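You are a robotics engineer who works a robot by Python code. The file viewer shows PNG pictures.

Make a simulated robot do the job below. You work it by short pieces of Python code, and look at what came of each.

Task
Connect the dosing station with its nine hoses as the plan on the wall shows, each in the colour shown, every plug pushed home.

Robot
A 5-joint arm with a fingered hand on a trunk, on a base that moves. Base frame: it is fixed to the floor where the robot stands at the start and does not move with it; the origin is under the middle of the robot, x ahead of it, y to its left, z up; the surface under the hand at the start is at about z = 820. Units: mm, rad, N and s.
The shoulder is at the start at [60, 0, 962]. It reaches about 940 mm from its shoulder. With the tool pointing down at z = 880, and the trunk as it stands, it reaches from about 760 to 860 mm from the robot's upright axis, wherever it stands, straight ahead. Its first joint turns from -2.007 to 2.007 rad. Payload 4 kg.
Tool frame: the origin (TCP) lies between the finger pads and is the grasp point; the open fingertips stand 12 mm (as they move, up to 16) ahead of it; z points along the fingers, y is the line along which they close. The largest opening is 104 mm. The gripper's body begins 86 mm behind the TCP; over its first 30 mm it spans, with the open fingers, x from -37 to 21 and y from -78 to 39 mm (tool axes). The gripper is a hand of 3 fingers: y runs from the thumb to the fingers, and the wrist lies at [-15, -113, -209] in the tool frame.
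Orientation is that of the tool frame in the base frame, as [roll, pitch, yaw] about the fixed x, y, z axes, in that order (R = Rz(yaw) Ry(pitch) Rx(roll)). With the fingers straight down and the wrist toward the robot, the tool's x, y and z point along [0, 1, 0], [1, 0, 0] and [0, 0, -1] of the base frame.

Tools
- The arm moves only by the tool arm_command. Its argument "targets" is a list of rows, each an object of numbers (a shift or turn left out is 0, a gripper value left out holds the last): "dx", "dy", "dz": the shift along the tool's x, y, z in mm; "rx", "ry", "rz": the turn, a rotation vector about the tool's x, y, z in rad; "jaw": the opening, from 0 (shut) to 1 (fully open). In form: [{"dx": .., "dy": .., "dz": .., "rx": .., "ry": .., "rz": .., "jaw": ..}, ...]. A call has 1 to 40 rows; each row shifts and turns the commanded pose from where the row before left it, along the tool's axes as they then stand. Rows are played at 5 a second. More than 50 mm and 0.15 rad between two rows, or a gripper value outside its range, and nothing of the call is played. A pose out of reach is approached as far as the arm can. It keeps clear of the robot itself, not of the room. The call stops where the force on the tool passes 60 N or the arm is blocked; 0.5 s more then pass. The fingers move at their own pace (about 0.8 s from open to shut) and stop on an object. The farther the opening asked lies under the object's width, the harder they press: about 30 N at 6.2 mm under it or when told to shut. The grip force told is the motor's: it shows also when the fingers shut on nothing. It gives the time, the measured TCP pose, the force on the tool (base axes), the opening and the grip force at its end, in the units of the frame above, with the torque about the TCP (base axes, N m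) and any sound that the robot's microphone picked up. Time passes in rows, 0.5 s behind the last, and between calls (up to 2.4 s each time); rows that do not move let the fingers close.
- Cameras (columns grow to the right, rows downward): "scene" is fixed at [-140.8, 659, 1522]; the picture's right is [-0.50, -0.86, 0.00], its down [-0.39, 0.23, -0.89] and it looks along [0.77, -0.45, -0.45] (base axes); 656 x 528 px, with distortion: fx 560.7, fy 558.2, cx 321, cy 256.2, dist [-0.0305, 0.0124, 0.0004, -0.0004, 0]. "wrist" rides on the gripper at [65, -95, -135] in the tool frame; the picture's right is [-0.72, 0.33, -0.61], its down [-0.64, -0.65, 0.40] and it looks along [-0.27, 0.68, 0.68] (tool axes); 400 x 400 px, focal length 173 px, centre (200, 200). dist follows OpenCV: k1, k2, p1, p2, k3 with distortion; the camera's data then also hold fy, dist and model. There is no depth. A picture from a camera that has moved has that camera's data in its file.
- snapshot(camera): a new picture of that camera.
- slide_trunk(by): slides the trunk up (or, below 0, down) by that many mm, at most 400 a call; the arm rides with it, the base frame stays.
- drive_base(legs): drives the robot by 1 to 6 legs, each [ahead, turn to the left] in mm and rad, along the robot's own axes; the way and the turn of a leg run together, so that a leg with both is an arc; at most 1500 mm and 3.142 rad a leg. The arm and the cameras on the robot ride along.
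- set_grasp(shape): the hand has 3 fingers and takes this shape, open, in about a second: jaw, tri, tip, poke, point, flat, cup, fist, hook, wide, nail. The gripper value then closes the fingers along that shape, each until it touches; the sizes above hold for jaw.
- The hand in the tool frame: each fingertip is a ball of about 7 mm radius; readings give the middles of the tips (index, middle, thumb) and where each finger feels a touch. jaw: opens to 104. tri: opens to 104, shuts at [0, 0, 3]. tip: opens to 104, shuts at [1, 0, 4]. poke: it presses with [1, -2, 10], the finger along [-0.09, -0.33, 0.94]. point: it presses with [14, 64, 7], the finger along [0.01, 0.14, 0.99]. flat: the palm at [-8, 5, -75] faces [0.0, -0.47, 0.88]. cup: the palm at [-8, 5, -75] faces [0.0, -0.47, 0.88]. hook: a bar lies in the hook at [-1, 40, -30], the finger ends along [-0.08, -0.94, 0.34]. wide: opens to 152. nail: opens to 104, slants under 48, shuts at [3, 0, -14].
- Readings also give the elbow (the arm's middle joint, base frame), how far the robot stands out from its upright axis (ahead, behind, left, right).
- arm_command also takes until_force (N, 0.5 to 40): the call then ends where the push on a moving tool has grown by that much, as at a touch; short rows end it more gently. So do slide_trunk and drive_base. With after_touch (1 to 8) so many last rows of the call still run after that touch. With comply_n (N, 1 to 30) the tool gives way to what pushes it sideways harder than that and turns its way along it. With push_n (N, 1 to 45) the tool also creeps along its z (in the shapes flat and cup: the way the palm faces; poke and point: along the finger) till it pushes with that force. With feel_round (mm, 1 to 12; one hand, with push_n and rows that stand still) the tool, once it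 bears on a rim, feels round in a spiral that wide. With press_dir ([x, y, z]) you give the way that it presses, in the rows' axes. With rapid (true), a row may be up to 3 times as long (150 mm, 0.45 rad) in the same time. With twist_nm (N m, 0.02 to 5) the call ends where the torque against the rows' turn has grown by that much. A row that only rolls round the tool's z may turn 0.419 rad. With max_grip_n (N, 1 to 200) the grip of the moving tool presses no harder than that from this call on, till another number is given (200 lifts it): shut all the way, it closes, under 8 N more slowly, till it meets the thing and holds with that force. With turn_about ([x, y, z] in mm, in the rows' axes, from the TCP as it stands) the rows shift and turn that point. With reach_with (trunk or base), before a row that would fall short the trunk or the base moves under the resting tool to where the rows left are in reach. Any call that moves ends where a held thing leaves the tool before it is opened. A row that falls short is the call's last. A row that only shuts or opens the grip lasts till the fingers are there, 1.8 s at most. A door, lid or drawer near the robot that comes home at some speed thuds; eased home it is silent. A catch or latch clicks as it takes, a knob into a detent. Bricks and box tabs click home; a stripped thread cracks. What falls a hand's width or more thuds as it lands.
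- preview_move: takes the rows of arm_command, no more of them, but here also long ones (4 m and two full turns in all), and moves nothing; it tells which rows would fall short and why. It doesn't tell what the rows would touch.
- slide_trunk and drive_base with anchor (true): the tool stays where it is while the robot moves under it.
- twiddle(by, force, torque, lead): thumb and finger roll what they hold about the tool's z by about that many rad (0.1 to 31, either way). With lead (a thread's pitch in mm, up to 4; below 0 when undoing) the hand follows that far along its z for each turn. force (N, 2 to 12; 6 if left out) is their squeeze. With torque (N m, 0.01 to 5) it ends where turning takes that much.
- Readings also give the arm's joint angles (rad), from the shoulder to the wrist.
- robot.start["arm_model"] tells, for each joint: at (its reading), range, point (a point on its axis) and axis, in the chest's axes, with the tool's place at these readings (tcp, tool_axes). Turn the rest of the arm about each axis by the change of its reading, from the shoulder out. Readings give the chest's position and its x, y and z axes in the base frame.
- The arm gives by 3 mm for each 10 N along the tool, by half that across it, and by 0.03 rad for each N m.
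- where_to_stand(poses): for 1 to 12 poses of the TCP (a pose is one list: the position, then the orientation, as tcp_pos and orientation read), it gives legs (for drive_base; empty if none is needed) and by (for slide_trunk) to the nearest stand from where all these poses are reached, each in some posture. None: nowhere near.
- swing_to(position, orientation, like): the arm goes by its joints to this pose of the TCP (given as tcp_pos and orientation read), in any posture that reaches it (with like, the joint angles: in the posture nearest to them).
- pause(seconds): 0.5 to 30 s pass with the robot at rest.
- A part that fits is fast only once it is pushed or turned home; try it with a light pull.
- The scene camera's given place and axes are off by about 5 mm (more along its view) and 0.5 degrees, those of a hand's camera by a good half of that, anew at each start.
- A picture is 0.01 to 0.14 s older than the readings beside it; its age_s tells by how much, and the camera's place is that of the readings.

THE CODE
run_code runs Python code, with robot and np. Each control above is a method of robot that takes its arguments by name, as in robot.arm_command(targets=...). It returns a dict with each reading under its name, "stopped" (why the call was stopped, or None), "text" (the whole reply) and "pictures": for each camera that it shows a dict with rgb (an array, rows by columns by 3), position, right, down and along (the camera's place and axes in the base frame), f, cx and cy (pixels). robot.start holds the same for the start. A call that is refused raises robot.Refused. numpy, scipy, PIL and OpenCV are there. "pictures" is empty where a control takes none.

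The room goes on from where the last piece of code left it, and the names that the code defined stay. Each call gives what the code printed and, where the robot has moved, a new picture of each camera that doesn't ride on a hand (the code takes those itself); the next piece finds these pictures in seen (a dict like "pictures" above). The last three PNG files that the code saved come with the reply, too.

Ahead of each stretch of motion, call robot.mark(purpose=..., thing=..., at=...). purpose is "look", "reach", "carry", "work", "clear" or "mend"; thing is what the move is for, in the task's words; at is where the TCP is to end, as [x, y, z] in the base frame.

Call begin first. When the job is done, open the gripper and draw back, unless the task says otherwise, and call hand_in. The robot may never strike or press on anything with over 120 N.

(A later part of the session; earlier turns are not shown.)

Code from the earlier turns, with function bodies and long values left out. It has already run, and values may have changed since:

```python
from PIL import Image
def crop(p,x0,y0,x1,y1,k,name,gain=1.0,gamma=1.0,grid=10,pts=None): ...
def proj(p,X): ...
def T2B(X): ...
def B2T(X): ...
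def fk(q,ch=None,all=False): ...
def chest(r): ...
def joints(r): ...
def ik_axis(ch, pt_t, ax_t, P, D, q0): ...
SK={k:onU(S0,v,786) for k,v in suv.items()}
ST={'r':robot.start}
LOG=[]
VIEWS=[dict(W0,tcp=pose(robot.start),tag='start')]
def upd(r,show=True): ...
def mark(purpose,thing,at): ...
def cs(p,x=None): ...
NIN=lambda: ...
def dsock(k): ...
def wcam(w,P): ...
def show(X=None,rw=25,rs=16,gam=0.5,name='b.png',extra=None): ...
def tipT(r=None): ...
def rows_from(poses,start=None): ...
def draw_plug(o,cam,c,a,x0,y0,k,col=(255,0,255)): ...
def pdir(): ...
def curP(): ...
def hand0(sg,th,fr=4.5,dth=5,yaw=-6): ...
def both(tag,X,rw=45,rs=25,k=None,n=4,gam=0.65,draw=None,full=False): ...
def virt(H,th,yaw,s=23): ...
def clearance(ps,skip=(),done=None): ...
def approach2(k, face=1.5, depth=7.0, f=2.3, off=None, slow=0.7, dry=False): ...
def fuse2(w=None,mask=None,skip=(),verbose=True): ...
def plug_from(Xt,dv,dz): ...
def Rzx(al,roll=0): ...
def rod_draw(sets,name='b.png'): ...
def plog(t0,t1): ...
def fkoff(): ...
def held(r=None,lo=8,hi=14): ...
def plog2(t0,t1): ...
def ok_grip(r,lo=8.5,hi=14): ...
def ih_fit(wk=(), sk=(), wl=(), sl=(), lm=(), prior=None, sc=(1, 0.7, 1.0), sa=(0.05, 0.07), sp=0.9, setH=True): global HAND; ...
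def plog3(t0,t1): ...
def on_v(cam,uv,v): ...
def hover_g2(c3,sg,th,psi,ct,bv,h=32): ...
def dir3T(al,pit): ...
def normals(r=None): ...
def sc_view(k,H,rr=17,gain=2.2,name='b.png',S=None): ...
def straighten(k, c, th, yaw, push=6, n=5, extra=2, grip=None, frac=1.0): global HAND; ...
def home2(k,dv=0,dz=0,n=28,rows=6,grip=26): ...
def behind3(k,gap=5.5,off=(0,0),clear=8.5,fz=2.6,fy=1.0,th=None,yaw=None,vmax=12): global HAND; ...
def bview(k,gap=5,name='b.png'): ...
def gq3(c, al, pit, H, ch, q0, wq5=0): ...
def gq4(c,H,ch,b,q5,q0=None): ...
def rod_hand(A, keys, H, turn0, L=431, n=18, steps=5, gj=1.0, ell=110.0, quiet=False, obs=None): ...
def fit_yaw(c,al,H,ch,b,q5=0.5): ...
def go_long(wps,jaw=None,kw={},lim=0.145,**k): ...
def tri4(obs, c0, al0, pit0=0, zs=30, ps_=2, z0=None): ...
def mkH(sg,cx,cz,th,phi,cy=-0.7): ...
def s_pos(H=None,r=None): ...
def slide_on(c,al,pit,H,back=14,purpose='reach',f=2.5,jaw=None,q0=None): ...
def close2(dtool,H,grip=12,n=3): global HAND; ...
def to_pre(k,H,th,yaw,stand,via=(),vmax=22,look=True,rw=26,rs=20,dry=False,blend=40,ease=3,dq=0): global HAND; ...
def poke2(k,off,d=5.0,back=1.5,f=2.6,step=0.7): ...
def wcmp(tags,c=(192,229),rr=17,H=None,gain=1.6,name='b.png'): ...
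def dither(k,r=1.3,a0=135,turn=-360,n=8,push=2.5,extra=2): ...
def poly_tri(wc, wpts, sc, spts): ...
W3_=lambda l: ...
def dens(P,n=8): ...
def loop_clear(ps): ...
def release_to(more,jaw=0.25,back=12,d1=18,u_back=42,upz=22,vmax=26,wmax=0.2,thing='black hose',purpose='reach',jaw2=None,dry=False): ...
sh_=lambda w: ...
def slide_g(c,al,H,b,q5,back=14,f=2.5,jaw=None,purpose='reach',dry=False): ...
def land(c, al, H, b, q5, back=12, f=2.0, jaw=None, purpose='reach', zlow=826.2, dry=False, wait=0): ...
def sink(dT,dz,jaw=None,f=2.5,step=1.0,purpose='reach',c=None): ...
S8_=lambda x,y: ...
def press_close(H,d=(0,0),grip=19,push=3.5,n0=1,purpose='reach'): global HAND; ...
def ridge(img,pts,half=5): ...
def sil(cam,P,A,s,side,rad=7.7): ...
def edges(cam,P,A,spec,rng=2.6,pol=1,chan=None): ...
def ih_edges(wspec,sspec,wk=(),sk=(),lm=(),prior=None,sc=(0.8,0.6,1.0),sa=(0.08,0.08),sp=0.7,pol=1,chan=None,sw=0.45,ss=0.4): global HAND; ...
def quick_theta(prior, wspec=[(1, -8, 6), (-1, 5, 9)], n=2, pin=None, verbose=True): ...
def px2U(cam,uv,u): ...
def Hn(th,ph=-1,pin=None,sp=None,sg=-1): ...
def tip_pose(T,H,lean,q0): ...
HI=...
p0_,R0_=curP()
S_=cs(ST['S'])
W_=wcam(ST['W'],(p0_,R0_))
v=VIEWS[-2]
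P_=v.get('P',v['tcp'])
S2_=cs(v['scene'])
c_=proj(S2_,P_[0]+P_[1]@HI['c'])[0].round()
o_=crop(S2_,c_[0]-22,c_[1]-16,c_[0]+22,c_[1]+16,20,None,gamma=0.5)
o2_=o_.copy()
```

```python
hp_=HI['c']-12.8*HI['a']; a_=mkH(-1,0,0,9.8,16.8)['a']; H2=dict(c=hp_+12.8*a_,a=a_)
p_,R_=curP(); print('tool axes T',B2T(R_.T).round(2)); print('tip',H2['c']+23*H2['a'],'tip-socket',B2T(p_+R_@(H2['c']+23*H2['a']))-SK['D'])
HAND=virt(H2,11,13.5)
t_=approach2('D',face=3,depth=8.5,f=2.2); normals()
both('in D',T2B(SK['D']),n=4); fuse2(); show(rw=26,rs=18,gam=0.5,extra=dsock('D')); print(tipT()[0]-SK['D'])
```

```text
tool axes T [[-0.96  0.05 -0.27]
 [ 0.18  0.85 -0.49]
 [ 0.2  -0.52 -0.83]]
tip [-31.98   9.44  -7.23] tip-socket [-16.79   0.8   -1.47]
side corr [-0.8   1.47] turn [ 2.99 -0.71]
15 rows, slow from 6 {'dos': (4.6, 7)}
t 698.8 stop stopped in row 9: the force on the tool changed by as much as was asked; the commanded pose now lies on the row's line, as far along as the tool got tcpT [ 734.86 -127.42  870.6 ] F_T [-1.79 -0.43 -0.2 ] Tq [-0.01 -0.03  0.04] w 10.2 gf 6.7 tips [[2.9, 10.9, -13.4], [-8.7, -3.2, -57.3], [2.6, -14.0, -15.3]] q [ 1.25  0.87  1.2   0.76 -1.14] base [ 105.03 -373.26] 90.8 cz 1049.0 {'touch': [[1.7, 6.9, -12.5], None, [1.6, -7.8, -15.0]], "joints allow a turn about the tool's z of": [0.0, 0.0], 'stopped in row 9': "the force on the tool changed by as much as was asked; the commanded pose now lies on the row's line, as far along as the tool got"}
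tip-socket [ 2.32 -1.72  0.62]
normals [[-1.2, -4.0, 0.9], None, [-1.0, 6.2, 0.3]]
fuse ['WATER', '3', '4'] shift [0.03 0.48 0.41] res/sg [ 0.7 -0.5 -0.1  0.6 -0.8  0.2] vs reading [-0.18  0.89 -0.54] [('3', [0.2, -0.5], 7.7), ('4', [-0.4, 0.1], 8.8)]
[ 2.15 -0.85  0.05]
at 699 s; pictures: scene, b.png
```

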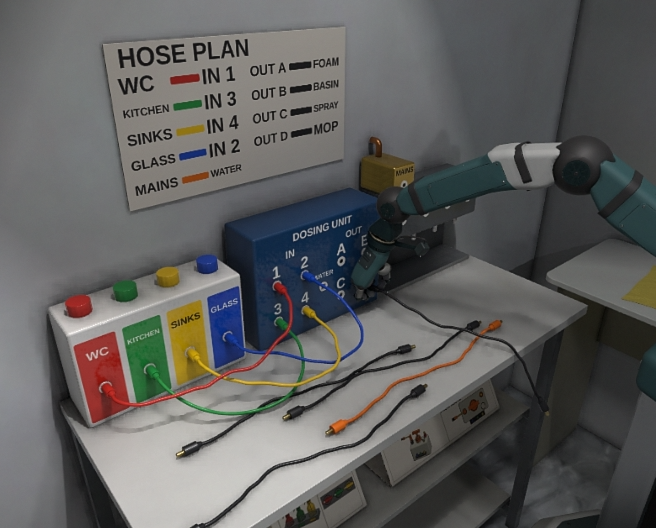

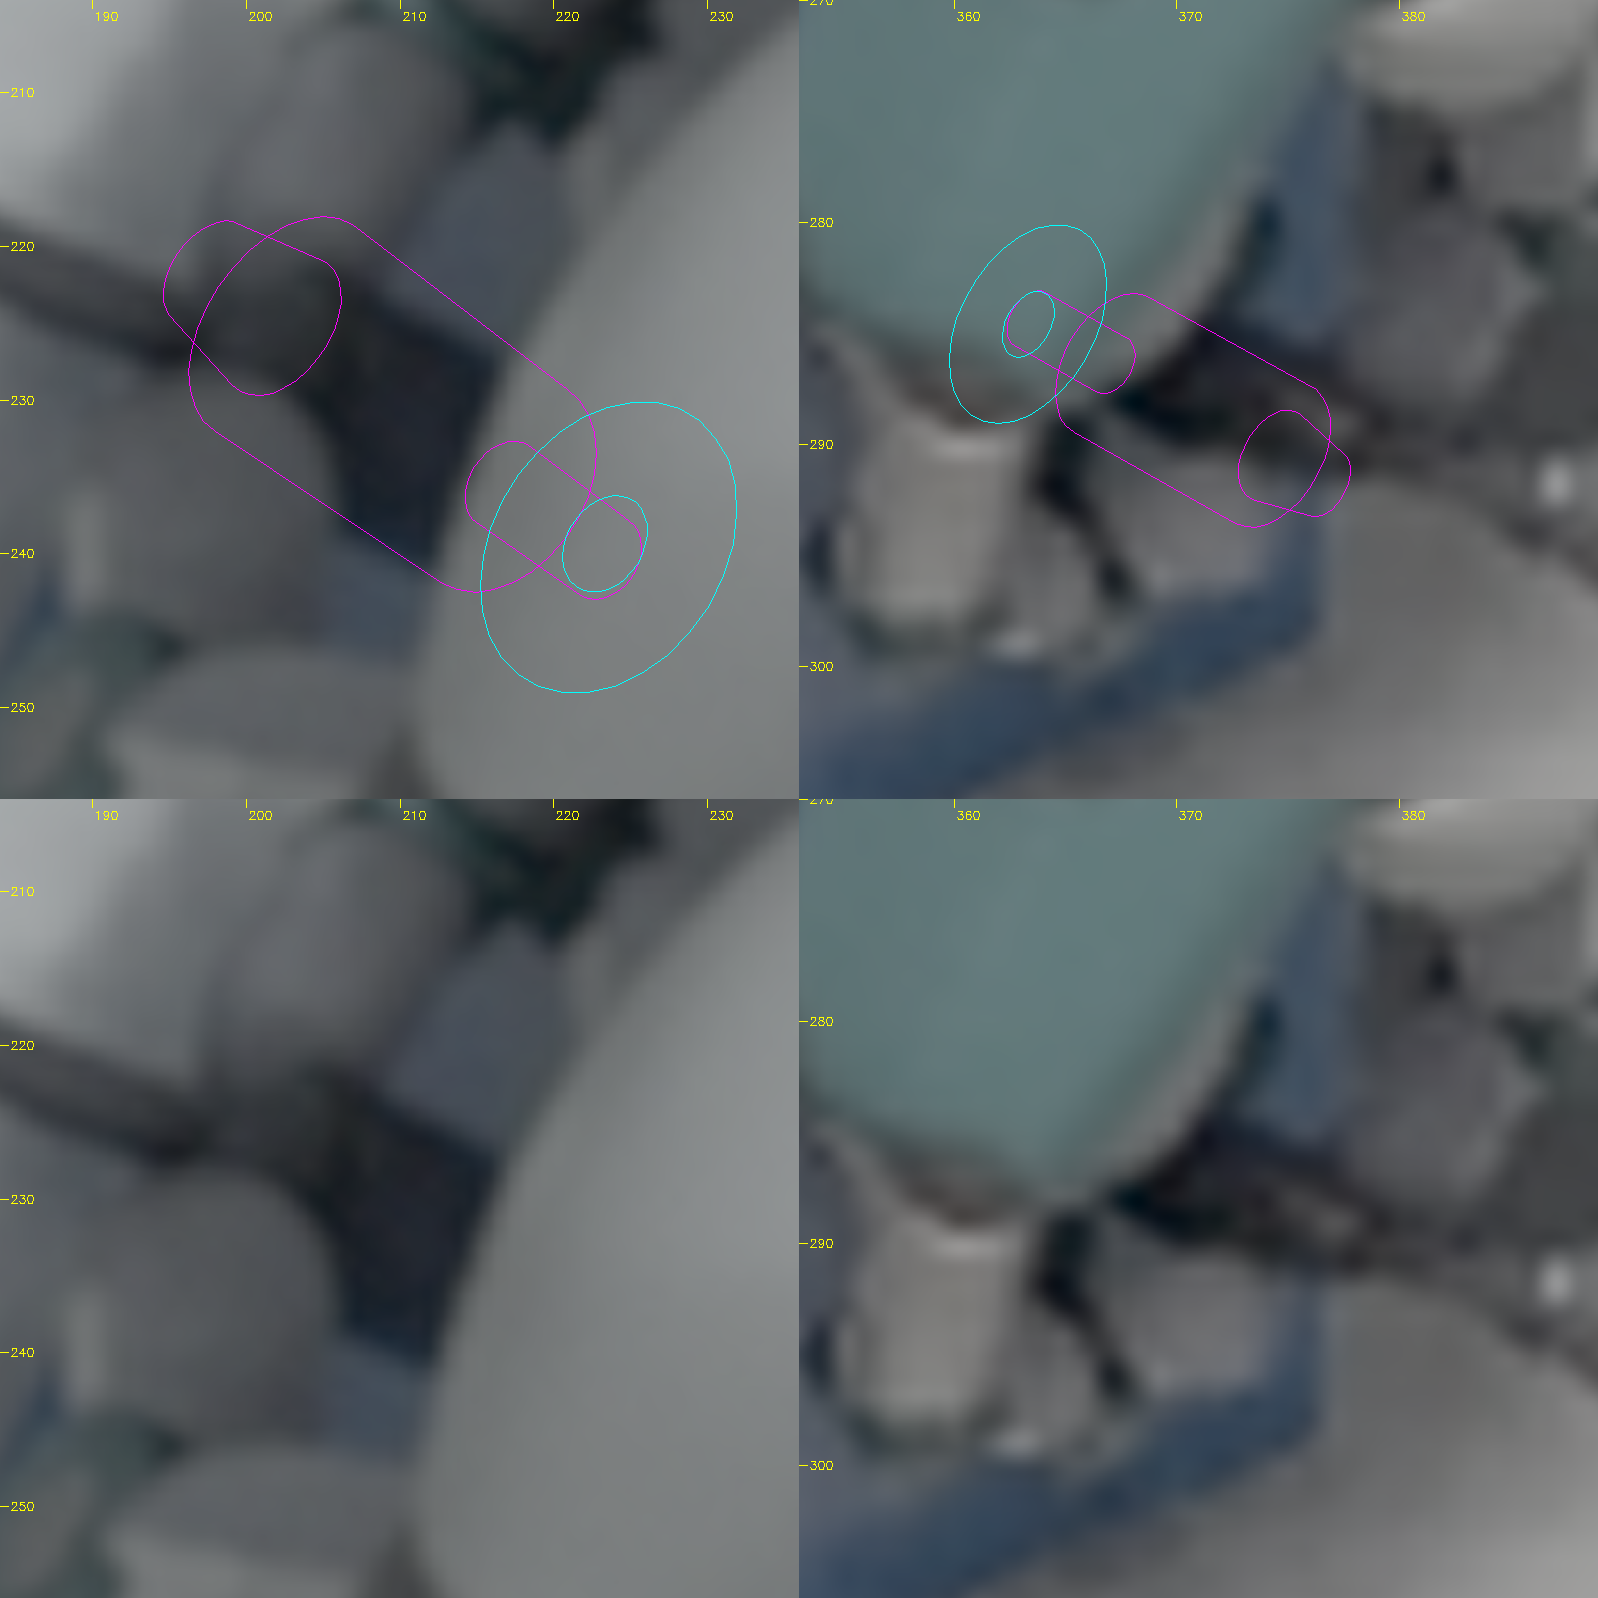

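```python
both('in D',T2B(SK['D']),n=12); fuse2()
p0_,R0_=curP(); S_=cs(ST['S']); W_=wcam(ST['W'],(p0_,R0_))
a_=mkH(-1,0,0,12,20)['a']; H3=dict(c=hp_+[0,-0.5,0]+12.8*a_,a=a_)
for sd in (1,-1):
    E_=edges(S_,p0_+R0_@H3['c'],R0_@H3['a'],[(sd,-12,8)],rng=2.0)
    print([(e[0],float(e[1]),e[2].round(1).tolist(),round(float(e[3]),2),round(float(e[4]),1)) for e in E_])
for sd in (1,-1):
    E_=edges(W_,p0_+R0_@H3['c'],R0_@H3['a'],[(sd,-6,8)],rng=2.0)
    print([(e[0],float(e[1]),e[2].round(1).tolist(),round(float(e[3]),2),round(float(e[4]),1)) for e in E_])
o_=crop(ST['S'],358,274,390,302,28,None,gamma=0.5); o2_=o_.copy(); draw_plug(o2_,S_,p0_+R0_@H3['c'],R0_@H3['a'],358,274,28); dsock('D')(o2_,S_,358,274,28)
Image.fromarray(np.hstack([o_,o2_])).save('a.png'); print(ST['r']['t'])
```

```text
fuse ['WATER', '3', '4'] shift [0.03 0.48 0.41] res/sg [ 0.7 -0.5 -0.1  0.6 -0.9  0.1] vs reading [-0.18  0.89 -0.54] [('3', [0.2, -0.5], 7.5), ('4', [-0.4, 0.1], 8.6)]
[(1, -12.0, [374.6, 291.5], -1.68, 16.8), (1, -10.0, [373.9, 291.4], -1.48, 18.5), (1, -8.0, [373.2, 291.0], -1.59, 21.0), (1, -6.0, [372.6, 290.7], -1.66, 22.8), (1, -4.0, [371.9, 290.6], -1.54, 23.3), (1, -2.0, [371.1, 290.5], -1.3, 24.1), (1, 0.0, [370.4, 290.4], -1.11, 23.8), (1, 2.0, [369.7, 290.2], -1.04, 20.7), (1, 4.0, [369.1, 289.9], -1.15, 17.5), (1, 6.0, [368.5, 289.5], -1.29, 16.6), (1, 8.0, [367.9, 289.1], -1.46, 16.7)]
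[(-1, -12.0, [376.8, 285.7], 1.04, 9.3), (-1, -10.0, [376.1, 285.6], 0.88, 13.1), (-1, -8.0, [375.4, 285.4], 0.89, 15.4), (-1, -6.0, [374.8, 285.0], 1.02, 15.3), (-1, -4.0, [374.1, 284.7], 1.1, 15.5), (-1, -2.0, [373.4, 284.5], 1.02, 13.5), (-1, 0.0, [372.7, 284.4], 0.83, 9.0), (-1, 2.0, [372.0, 284.4], 0.6, 7.6), (-1, 4.0, [371.3, 284.0], 0.71, 9.2), (-1, 6.0, [370.0, 285.6], -1.26, 13.8), (-1, 8.0, [369.2, 285.7], -1.64, 14.7)]
[(1, -6.0, [208.6, 222.8], 0.06, 6.5), (1, -4.0, [209.8, 223.5], 0.05, 8.9), (1, -2.0, [211.0, 224.1], 0.15, 9.1), (1, 0.0, [212.3, 224.7], 0.23, 9.1), (1, 2.0, [213.5, 225.4], 0.31, 8.8), (1, 4.0, [214.6, 226.0], 0.37, 8.6), (1, 6.0, [215.8, 226.7], 0.34, 8.3), (1, 8.0, [216.6, 227.9], -0.28, 6.0)]
[(-1, -6.0, [201.2, 237.1], 0.68, 0.9), (-1, -4.0, [204.0, 234.7], -2.66, 0.6), (-1, -2.0, [205.1, 235.5], -2.42, 3.5), (-1, 0.0, [205.8, 237.3], -1.1, 4.1), (-1, 2.0, [206.5, 239.0], 0.11, 7.8), (-1, 4.0, [207.6, 239.6], 0.15, 8.8), (-1, 6.0, [208.9, 240.2], 0.1, 8.5), (-1, 8.0, [210.1, 240.7], 0.06, 9.0)]
698.8
at 699 s; pictures: b.png, a.png
```

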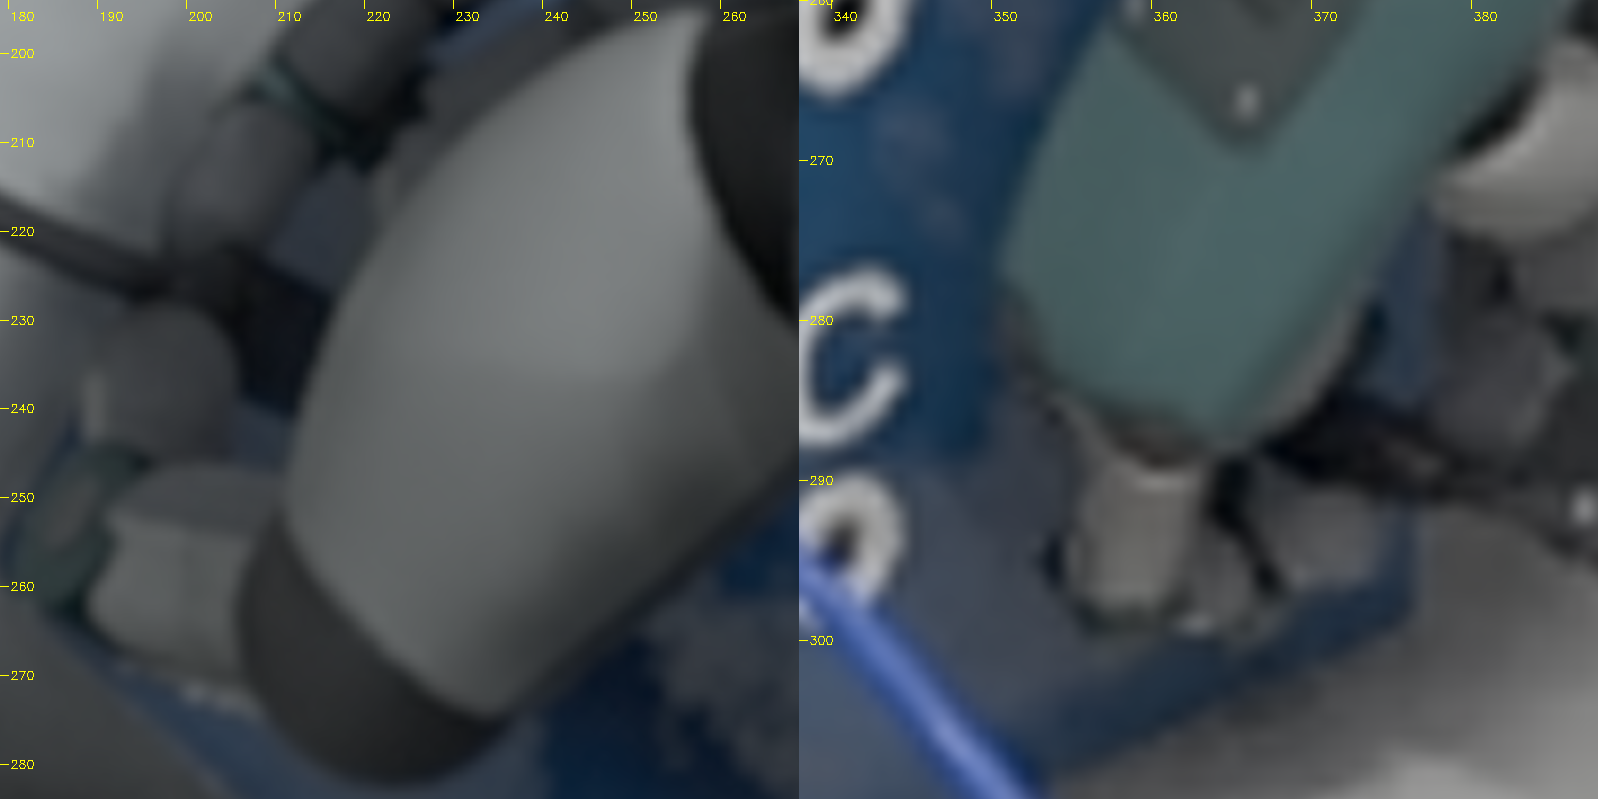

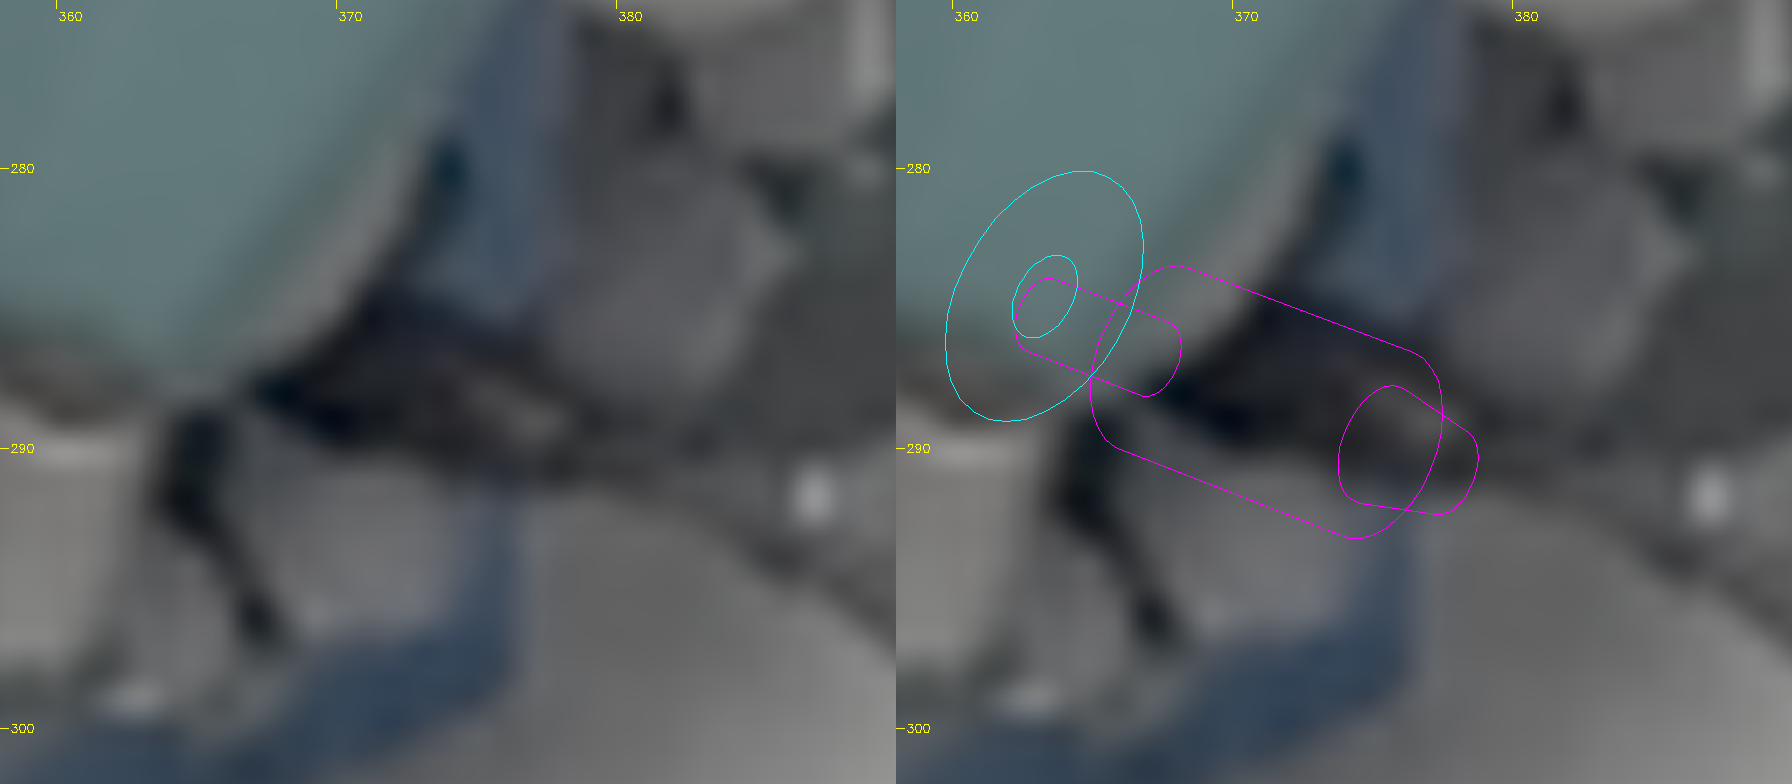

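```python
P_keep=ST['W']['P']
HAND=dict(H3,c=H3['c']+[-0.8,-1.2,-1.6])
H4=ih_edges([(1,-6,6),(-1,2,8)],[(1,-2,6),(-1,-10,2)],prior=dict(HAND),sc=(1.0,1.5,2.0),sa=(0.1,0.15),sp=0.7,sw=0.25,ss=0.3)
```

```text
c [-10.82   1.72 -12.84] yaw 20.5 theta 11.3 tip [-31.88   9.77  -8.31] +- [1.18 1.72] shift [ 0.01 -0.06  0.08 -0.02 -0.29] res [-0.  -0.  -0.3  0.1  0.   0.  -0.1  0.1 -0.1 -0.7  0.4  0.  -0.2 -0.5 -0.6 -0.2  3.4  0.3  0.1 -0.1 -0.4  0.2 -0.3 -0.2  0.3  0.8 -0.2  0.   0.5  0.5  0.1
 -0.7 -0.9]
true tip-socket [-1.05 -0.03  0.85]
at 699 s; pictures: b.png
```

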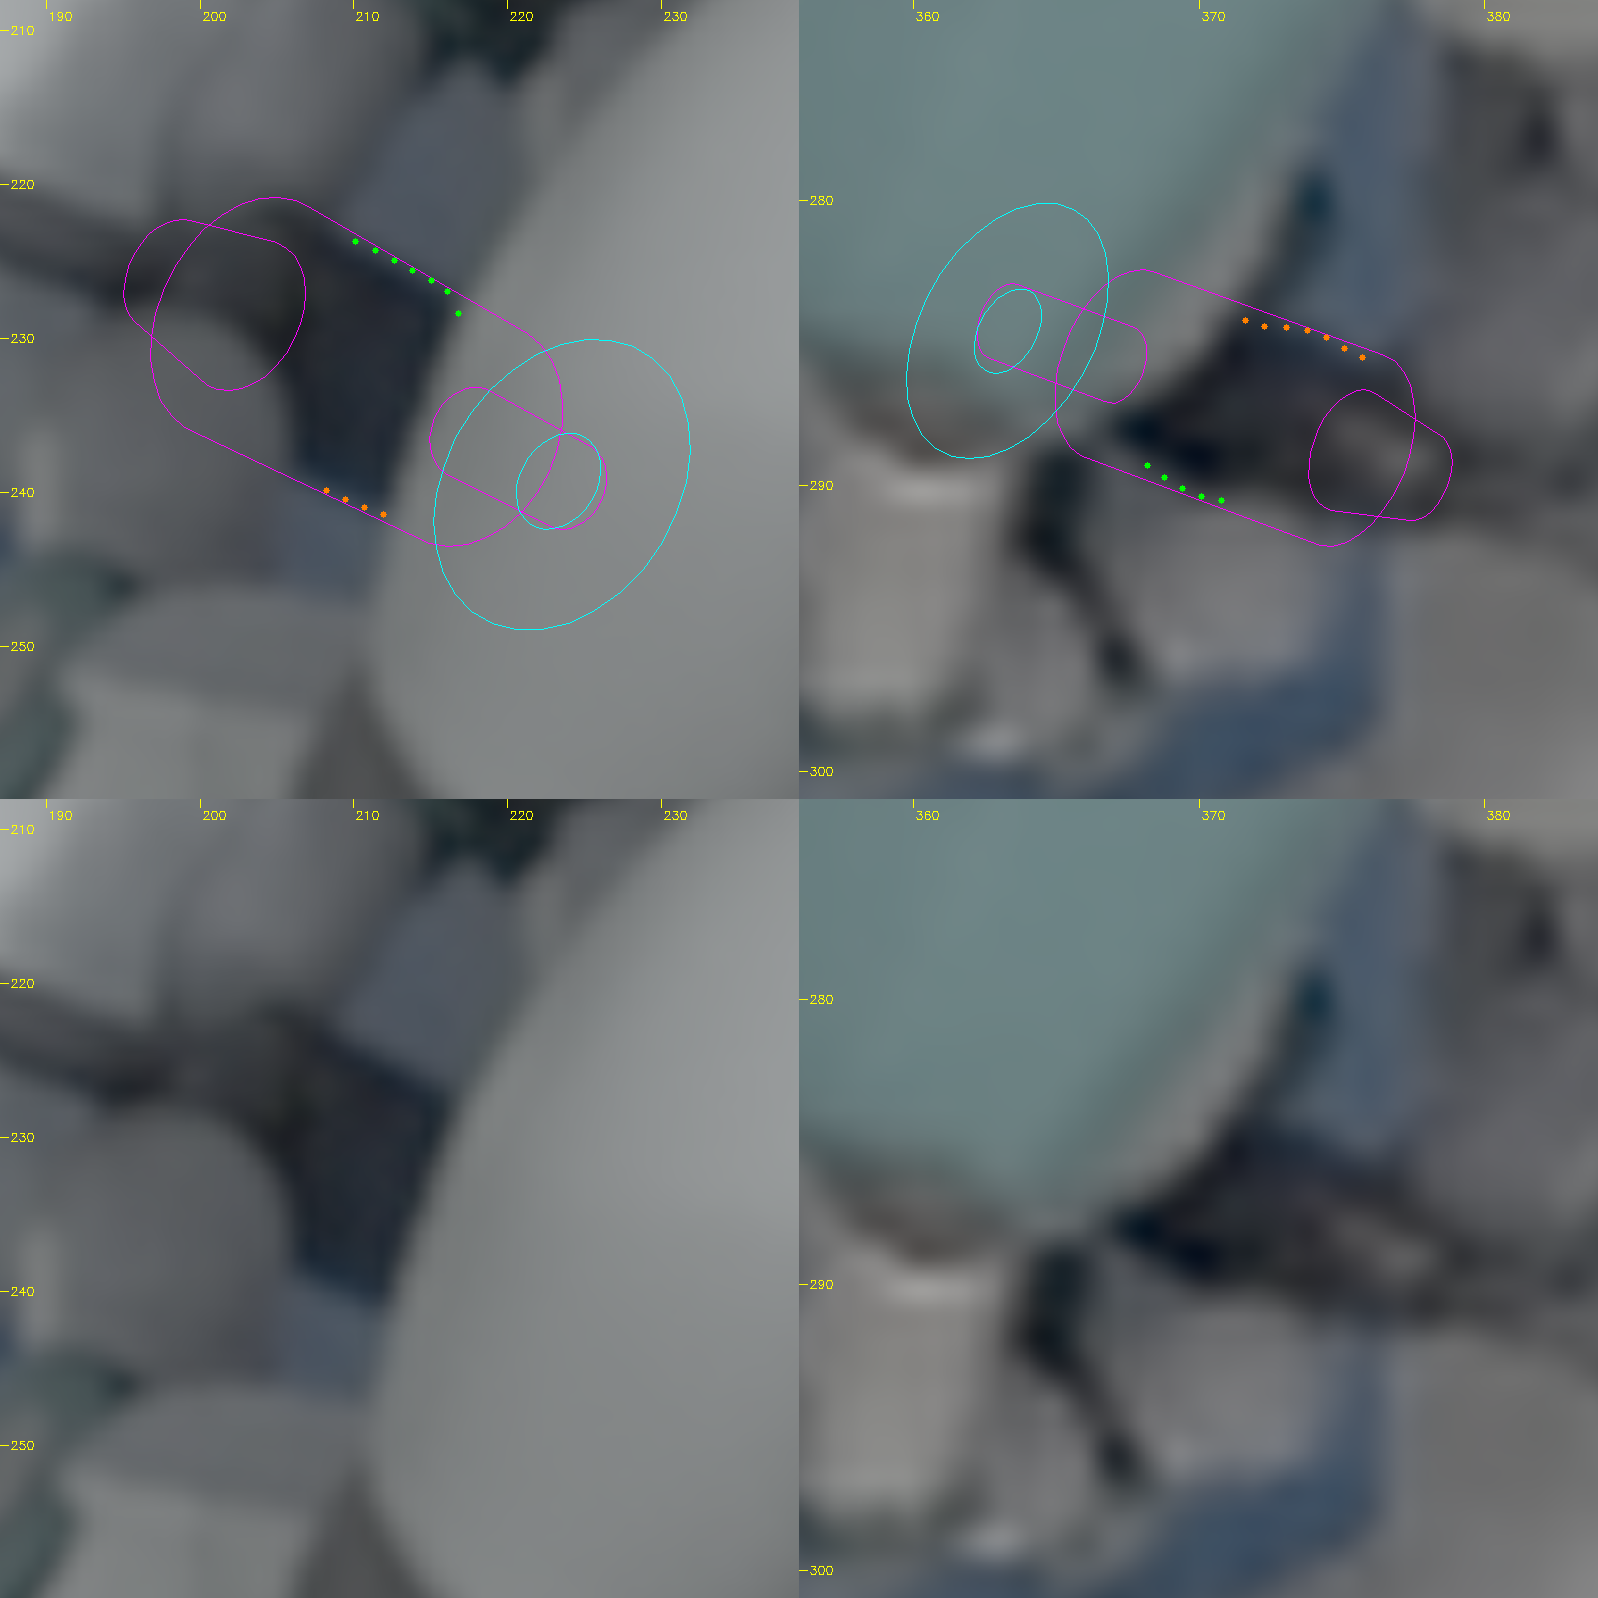

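```python
cp_=H4['c']-12.0*H4['a']; p_,R_=curP(); print('pinch-socket',B2T(p_+R_@cp_)-SK['D'])
Hv_=hand0(-1,11,dth=0,yaw=13.5)['a']
r=straighten('D',cp_,11,13.5,push=3.0,n=4,extra=3)
HAND=dict(c=cp_+12*Hv_,a=Hv_)
both('in D',T2B(SK['D']),n=6); fuse2(); show(rw=26,rs=14,gam=0.5,extra=dsock('D')); print(tipT()[0]-SK['D'])
```

```text
pinch-socket [-35.79  -3.33   3.52]
shift [ 0.    3.33 -3.52]
t 700.7 stop None tcpT [ 734.4 -123.2  867.1] F_T [-3.51 -0.47 -0.5 ] Tq [ 0.04 -0.08  0.06] w 9.9 gf 10.1 tips [[2.9, 10.9, -13.4], [-8.7, -3.2, -57.3], [3.8, -13.5, -14.8]] q [ 1.25  0.88  1.19  0.76 -1.14] base [ 105.03 -373.26] 91.0 cz 1049.0 {'mean force': [-2.33, -0.59, -0.45], 'touch': [[1.2, 6.7, -13.2], None, [1.7, -8.8, -14.9]], "joints allow a turn about the tool's z of": [0.0, 0.0]}
HEARD None tip-socket [-10.04  -0.1    0.43]
normals [[-1.7, -4.2, 0.2], None, [-2.1, 4.7, -0.1]]
fuse ['WATER', '3', '4'] shift [0.52 0.2  0.65] res/sg [ 1.3 -0.4 -0.4  0.9 -0.9  0.2] vs reading [0.06 0.24 0.05] [('3', [1.7, -1.2], 8.3), ('4', [0.6, -0.7], 9.0)]
[2.01 0.06 0.49]
at 701 s; pictures: scene, b.png
```

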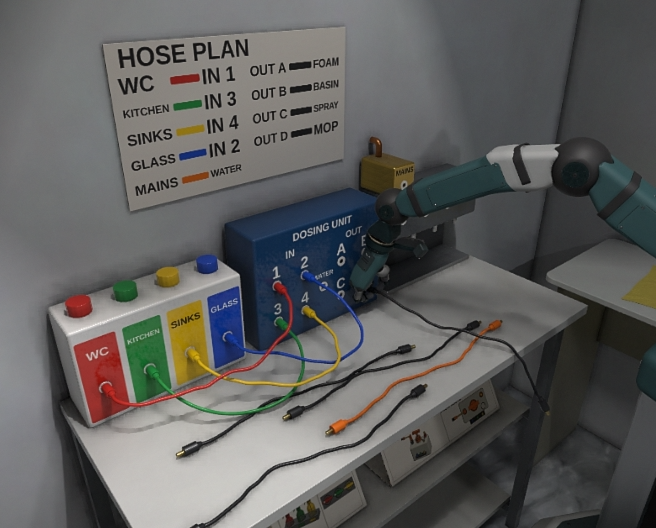

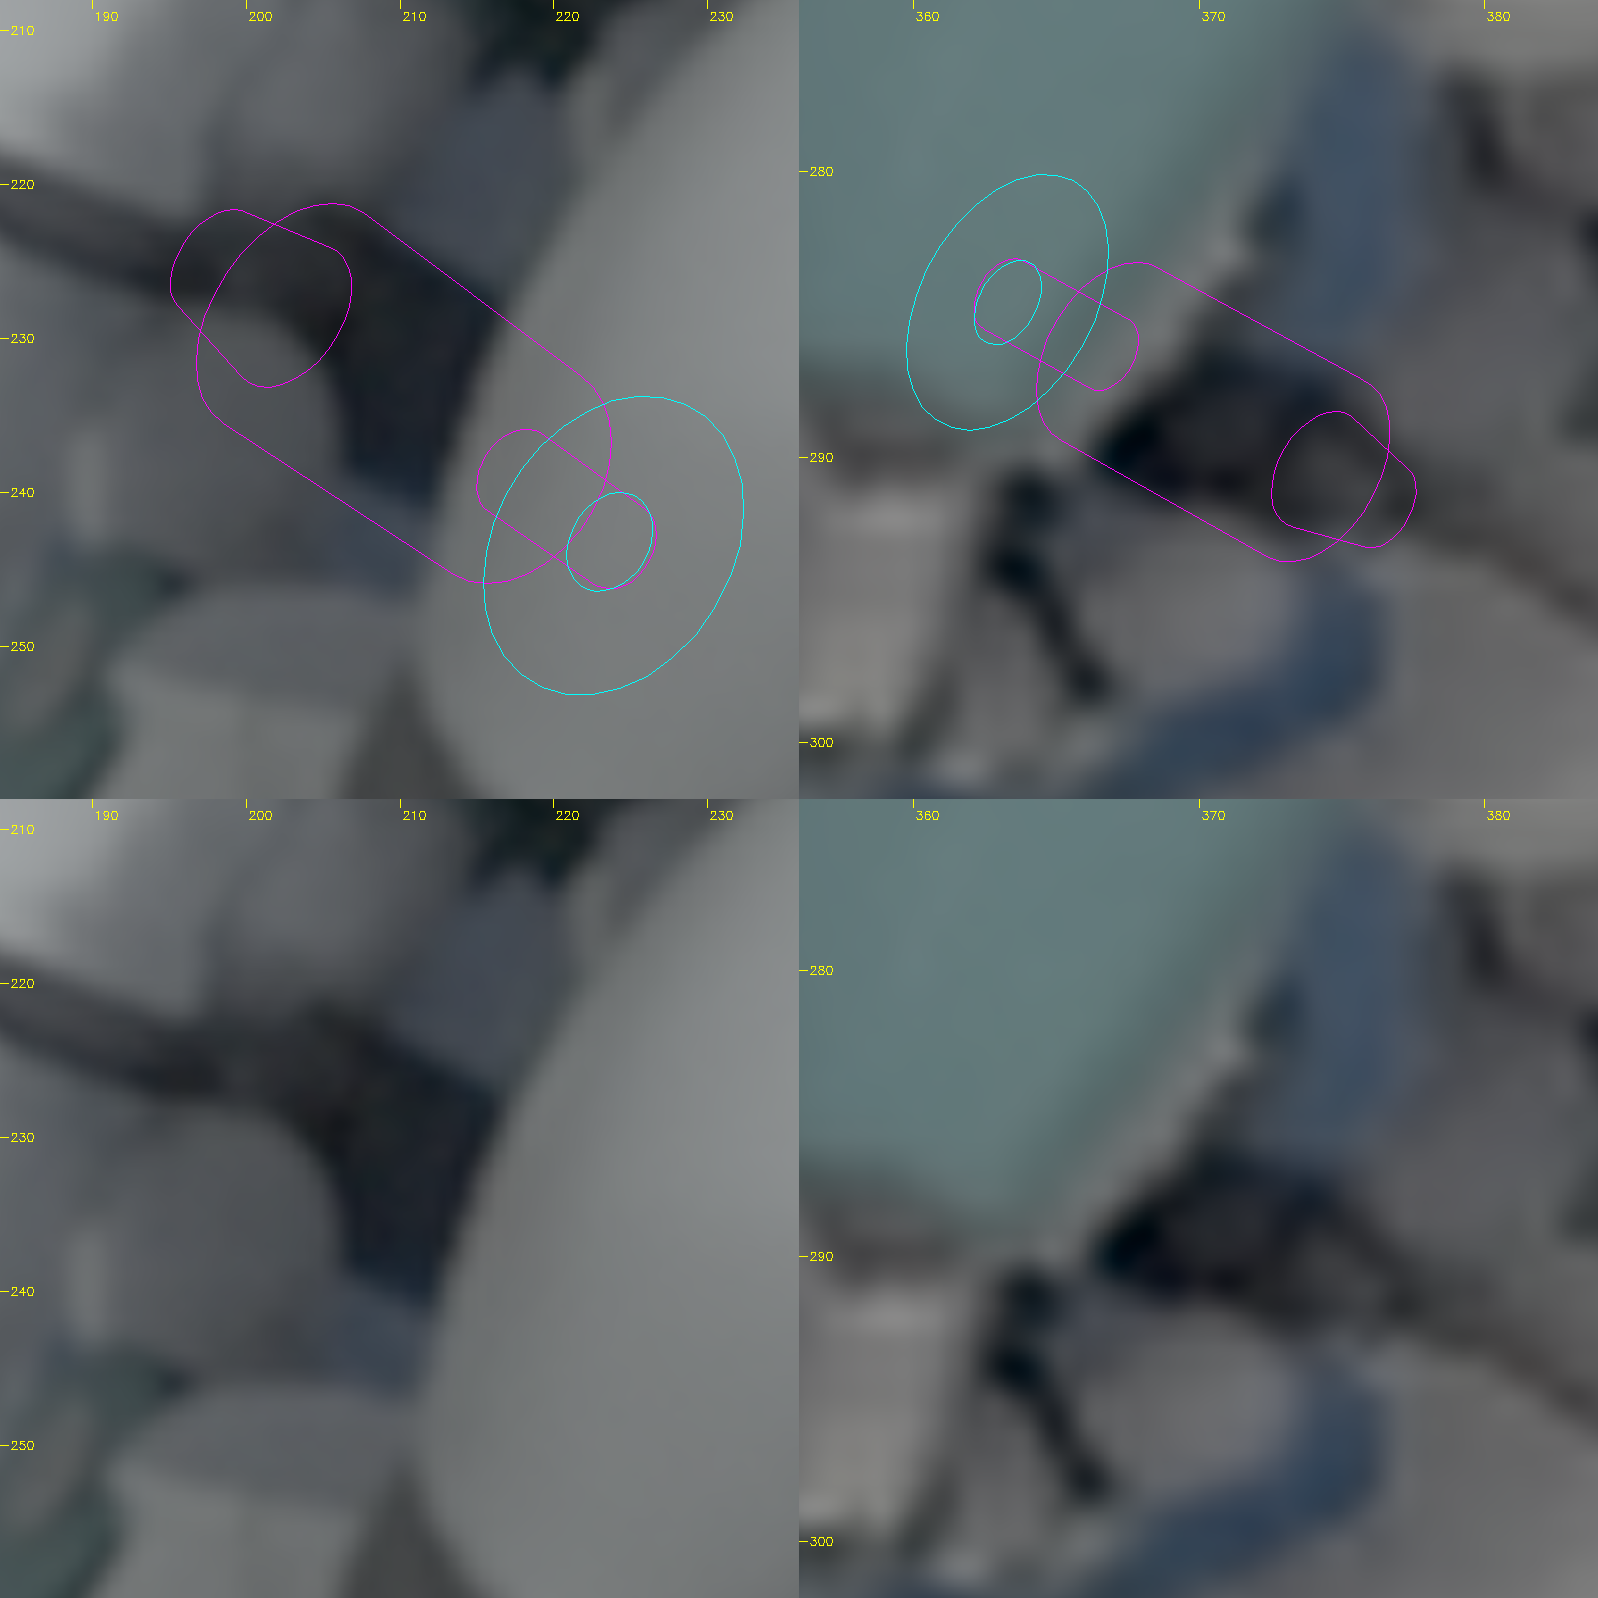

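```python
both('in D',T2B(SK['D']),n=12); fuse2()
HAND=dict(H4)
H5=ih_edges([(1,-6,4),(-1,2,7)],[(1,-1,5),(-1,-10,0)],prior=dict(H4),sc=(1.0,1.5,2.0),sa=(0.12,0.18),sp=0.7,sw=0.25,ss=0.3)
```

```text
fuse ['WATER', '3', '4'] shift [0.52 0.2  0.65] res/sg [ 1.3 -0.4 -0.4  0.9 -0.9  0.2] vs reading [0.07 0.24 0.05] [('3', [1.7, -1.2], 8.5), ('4', [0.6, -0.7], 9.1)]
c [-10.83   1.71 -13.01] yaw 20.1 theta 9.6 tip [-32.08   9.61  -9.17] +- [1.49 2.17] shift [ 0.   -0.02  0.02  0.01 -0.19] res [-0.  -0.  -0.1 -0.1 -0.2  0.  -0.   0.   0.  -0.5  0.3  0.  -0.2 -0.3 -0.3  0.5 -0.   0.1 -0.   0.8  0.  -0.1 -0.2  0.2  0.1 -0.2 -0.8 -1.2  6.8]
true tip-socket [-1.25  3.88 -1.34]
at 701 s; pictures: b.png
```

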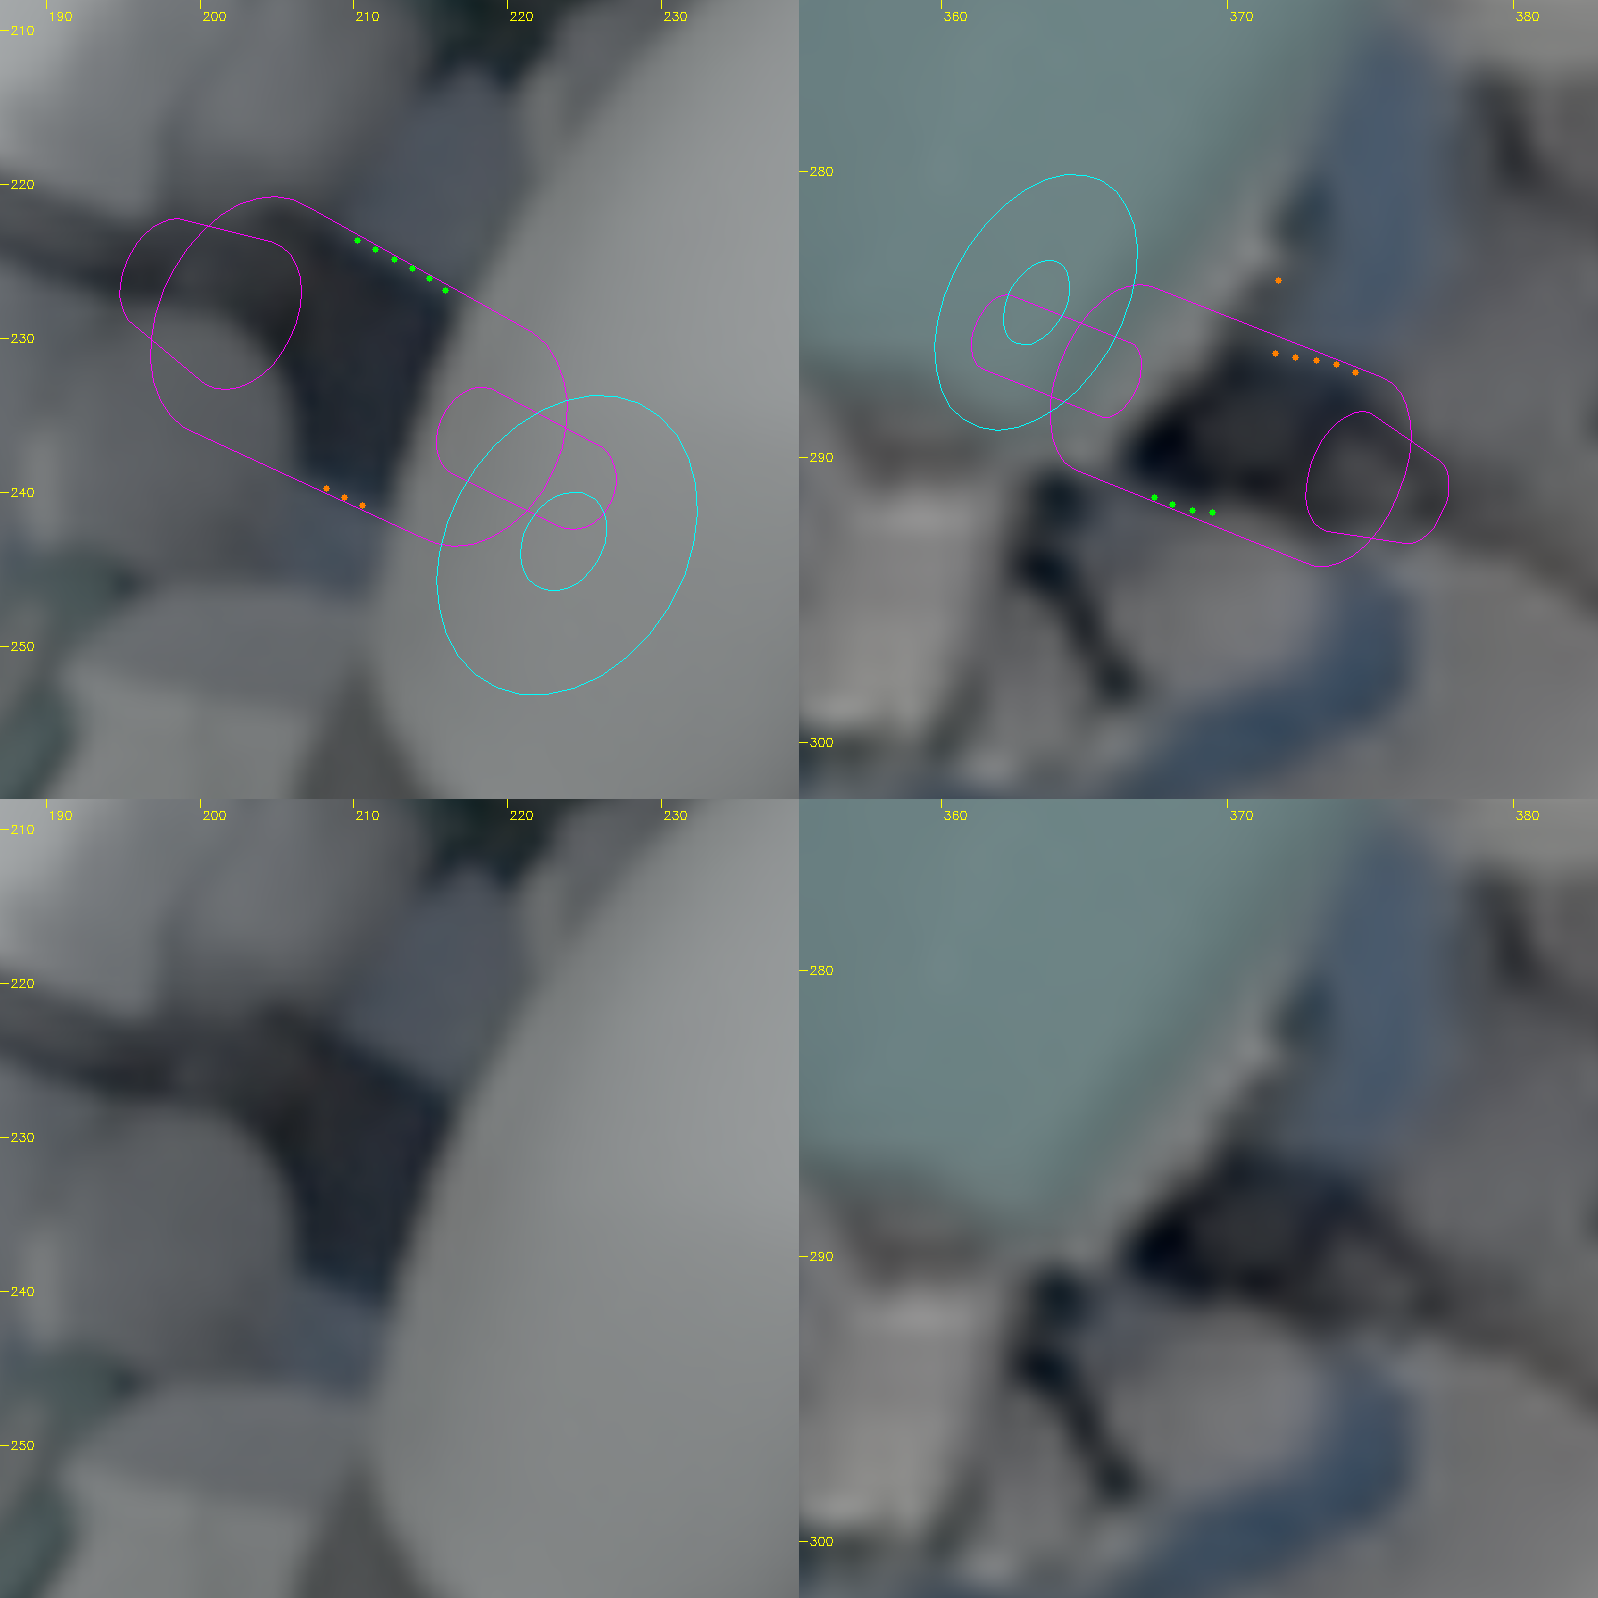

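```python
def slide_path(k,pts,step=0.8,push=2.6,extra=3,H=None,turn=0.0,dry=False):
    # slide the pin over the socket's face through pts (v,z relative to the hole as estimated) under a light push
    H=H or HAND; p,R=curP(); pt=H['c']+23*H['a']; t0=(B2T(p+R@pt)-SK[k])[1:]; P_=np.vstack([t0,pts]); L=np.r_[0,np.cumsum(np.linalg.norm(np.diff(P_,axis=0),axis=1))]
    n=int(np.ceil(L[-1]/step)); ss=np.linspace(0,L[-1],n+1)[1:]; ch=chest(ST['r']); q=joints(ST['r']); pf,Rf=fk(q,ch); P=pf+Rf@pt; D=Rf@H['a']; dD=(NIN()-R@H['a'])*turn; ps=[]
    for i,s in enumerate(ss):
        o=np.array([0,np.interp(s,L,P_[:,0])-t0[0],np.interp(s,L,P_[:,1])-t0[1]]); Di=D+dD*min(1,(i+1)/min(n,5)); Di/=np.linalg.norm(Di)
        q,e=ik_axis(ch,pt,H['a'],P+T2B(o),Di,q); assert e<0.05; ps.append(fk(q,ch))
    print(n,'rows from',t0,clearance([(ps[-1][0]+NIN()*6,ps[-1][1])]))
    if dry: return
    mark('work','push the plug into '+k,ps[-1][0]+NIN()*5)
    r=upd(robot.arm_command(targets=rows_from(ps,start=(pf,Rf))+[{}]*extra,push_n=push,press_dir=pdir())); p,R=curP(); t=B2T(p+R@pt)-SK[k]; print('true tip-socket',t); normals(); return t
HAND=dict(H5)
t_=slide_path('D',[(1.5,-2.0),(0,-1.9),(-0.9,-1.0),(-0.5,-0.2)],turn=0.4)
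both('in D',T2B(SK['D']),n=6); fuse2(); show(rw=26,rs=14,gam=0.5,extra=dsock('D')); print(tipT()[0]-SK['D'],tipT()[1])
```

```text
8 rows from [ 3.88 -1.34] {'dos': (3.2, 7)}
t 703.0 stop None tcpT [ 734.27 -126.62  866.7 ] F_T [-1.73 -0.04 -1.4 ] Tq [-0.01 -0.01  0.04] w 8.9 gf 9.7 tips [[3.2, 11.1, -13.3], [-8.7, -3.2, -57.3], [1.9, -13.1, -14.8]] q [ 1.25  0.86  1.23  0.72 -1.1 ] base [ 105.03 -373.26] 90.8 cz 1049.0 {'mean force': [-2.94, -0.57, -0.99], 'touch': [[1.4, 6.9, -13.4], None, [1.4, -8.0, -14.2]], "joints allow a turn about the tool's z of": [0.0, 0.0]}
true tip-socket [-1.35 -1.34 -0.96]
normals [[-1.8, -4.2, -0.1], None, [-0.5, 5.1, 0.6]]
fuse ['WATER', '3', '4'] shift [0.15 0.43 0.6 ] res/sg [ 0.8 -0.5 -0.1  0.6 -0.8  0.1] vs reading [0.21 1.53 0.88] [('3', [0.5, -0.9], 7.5), ('4', [-0.3, -0.2], 9.1)]
[ 1.85  0.37 -0.15] [ 3.56 -1.45]
at 703 s; pictures: scene, b.png
```

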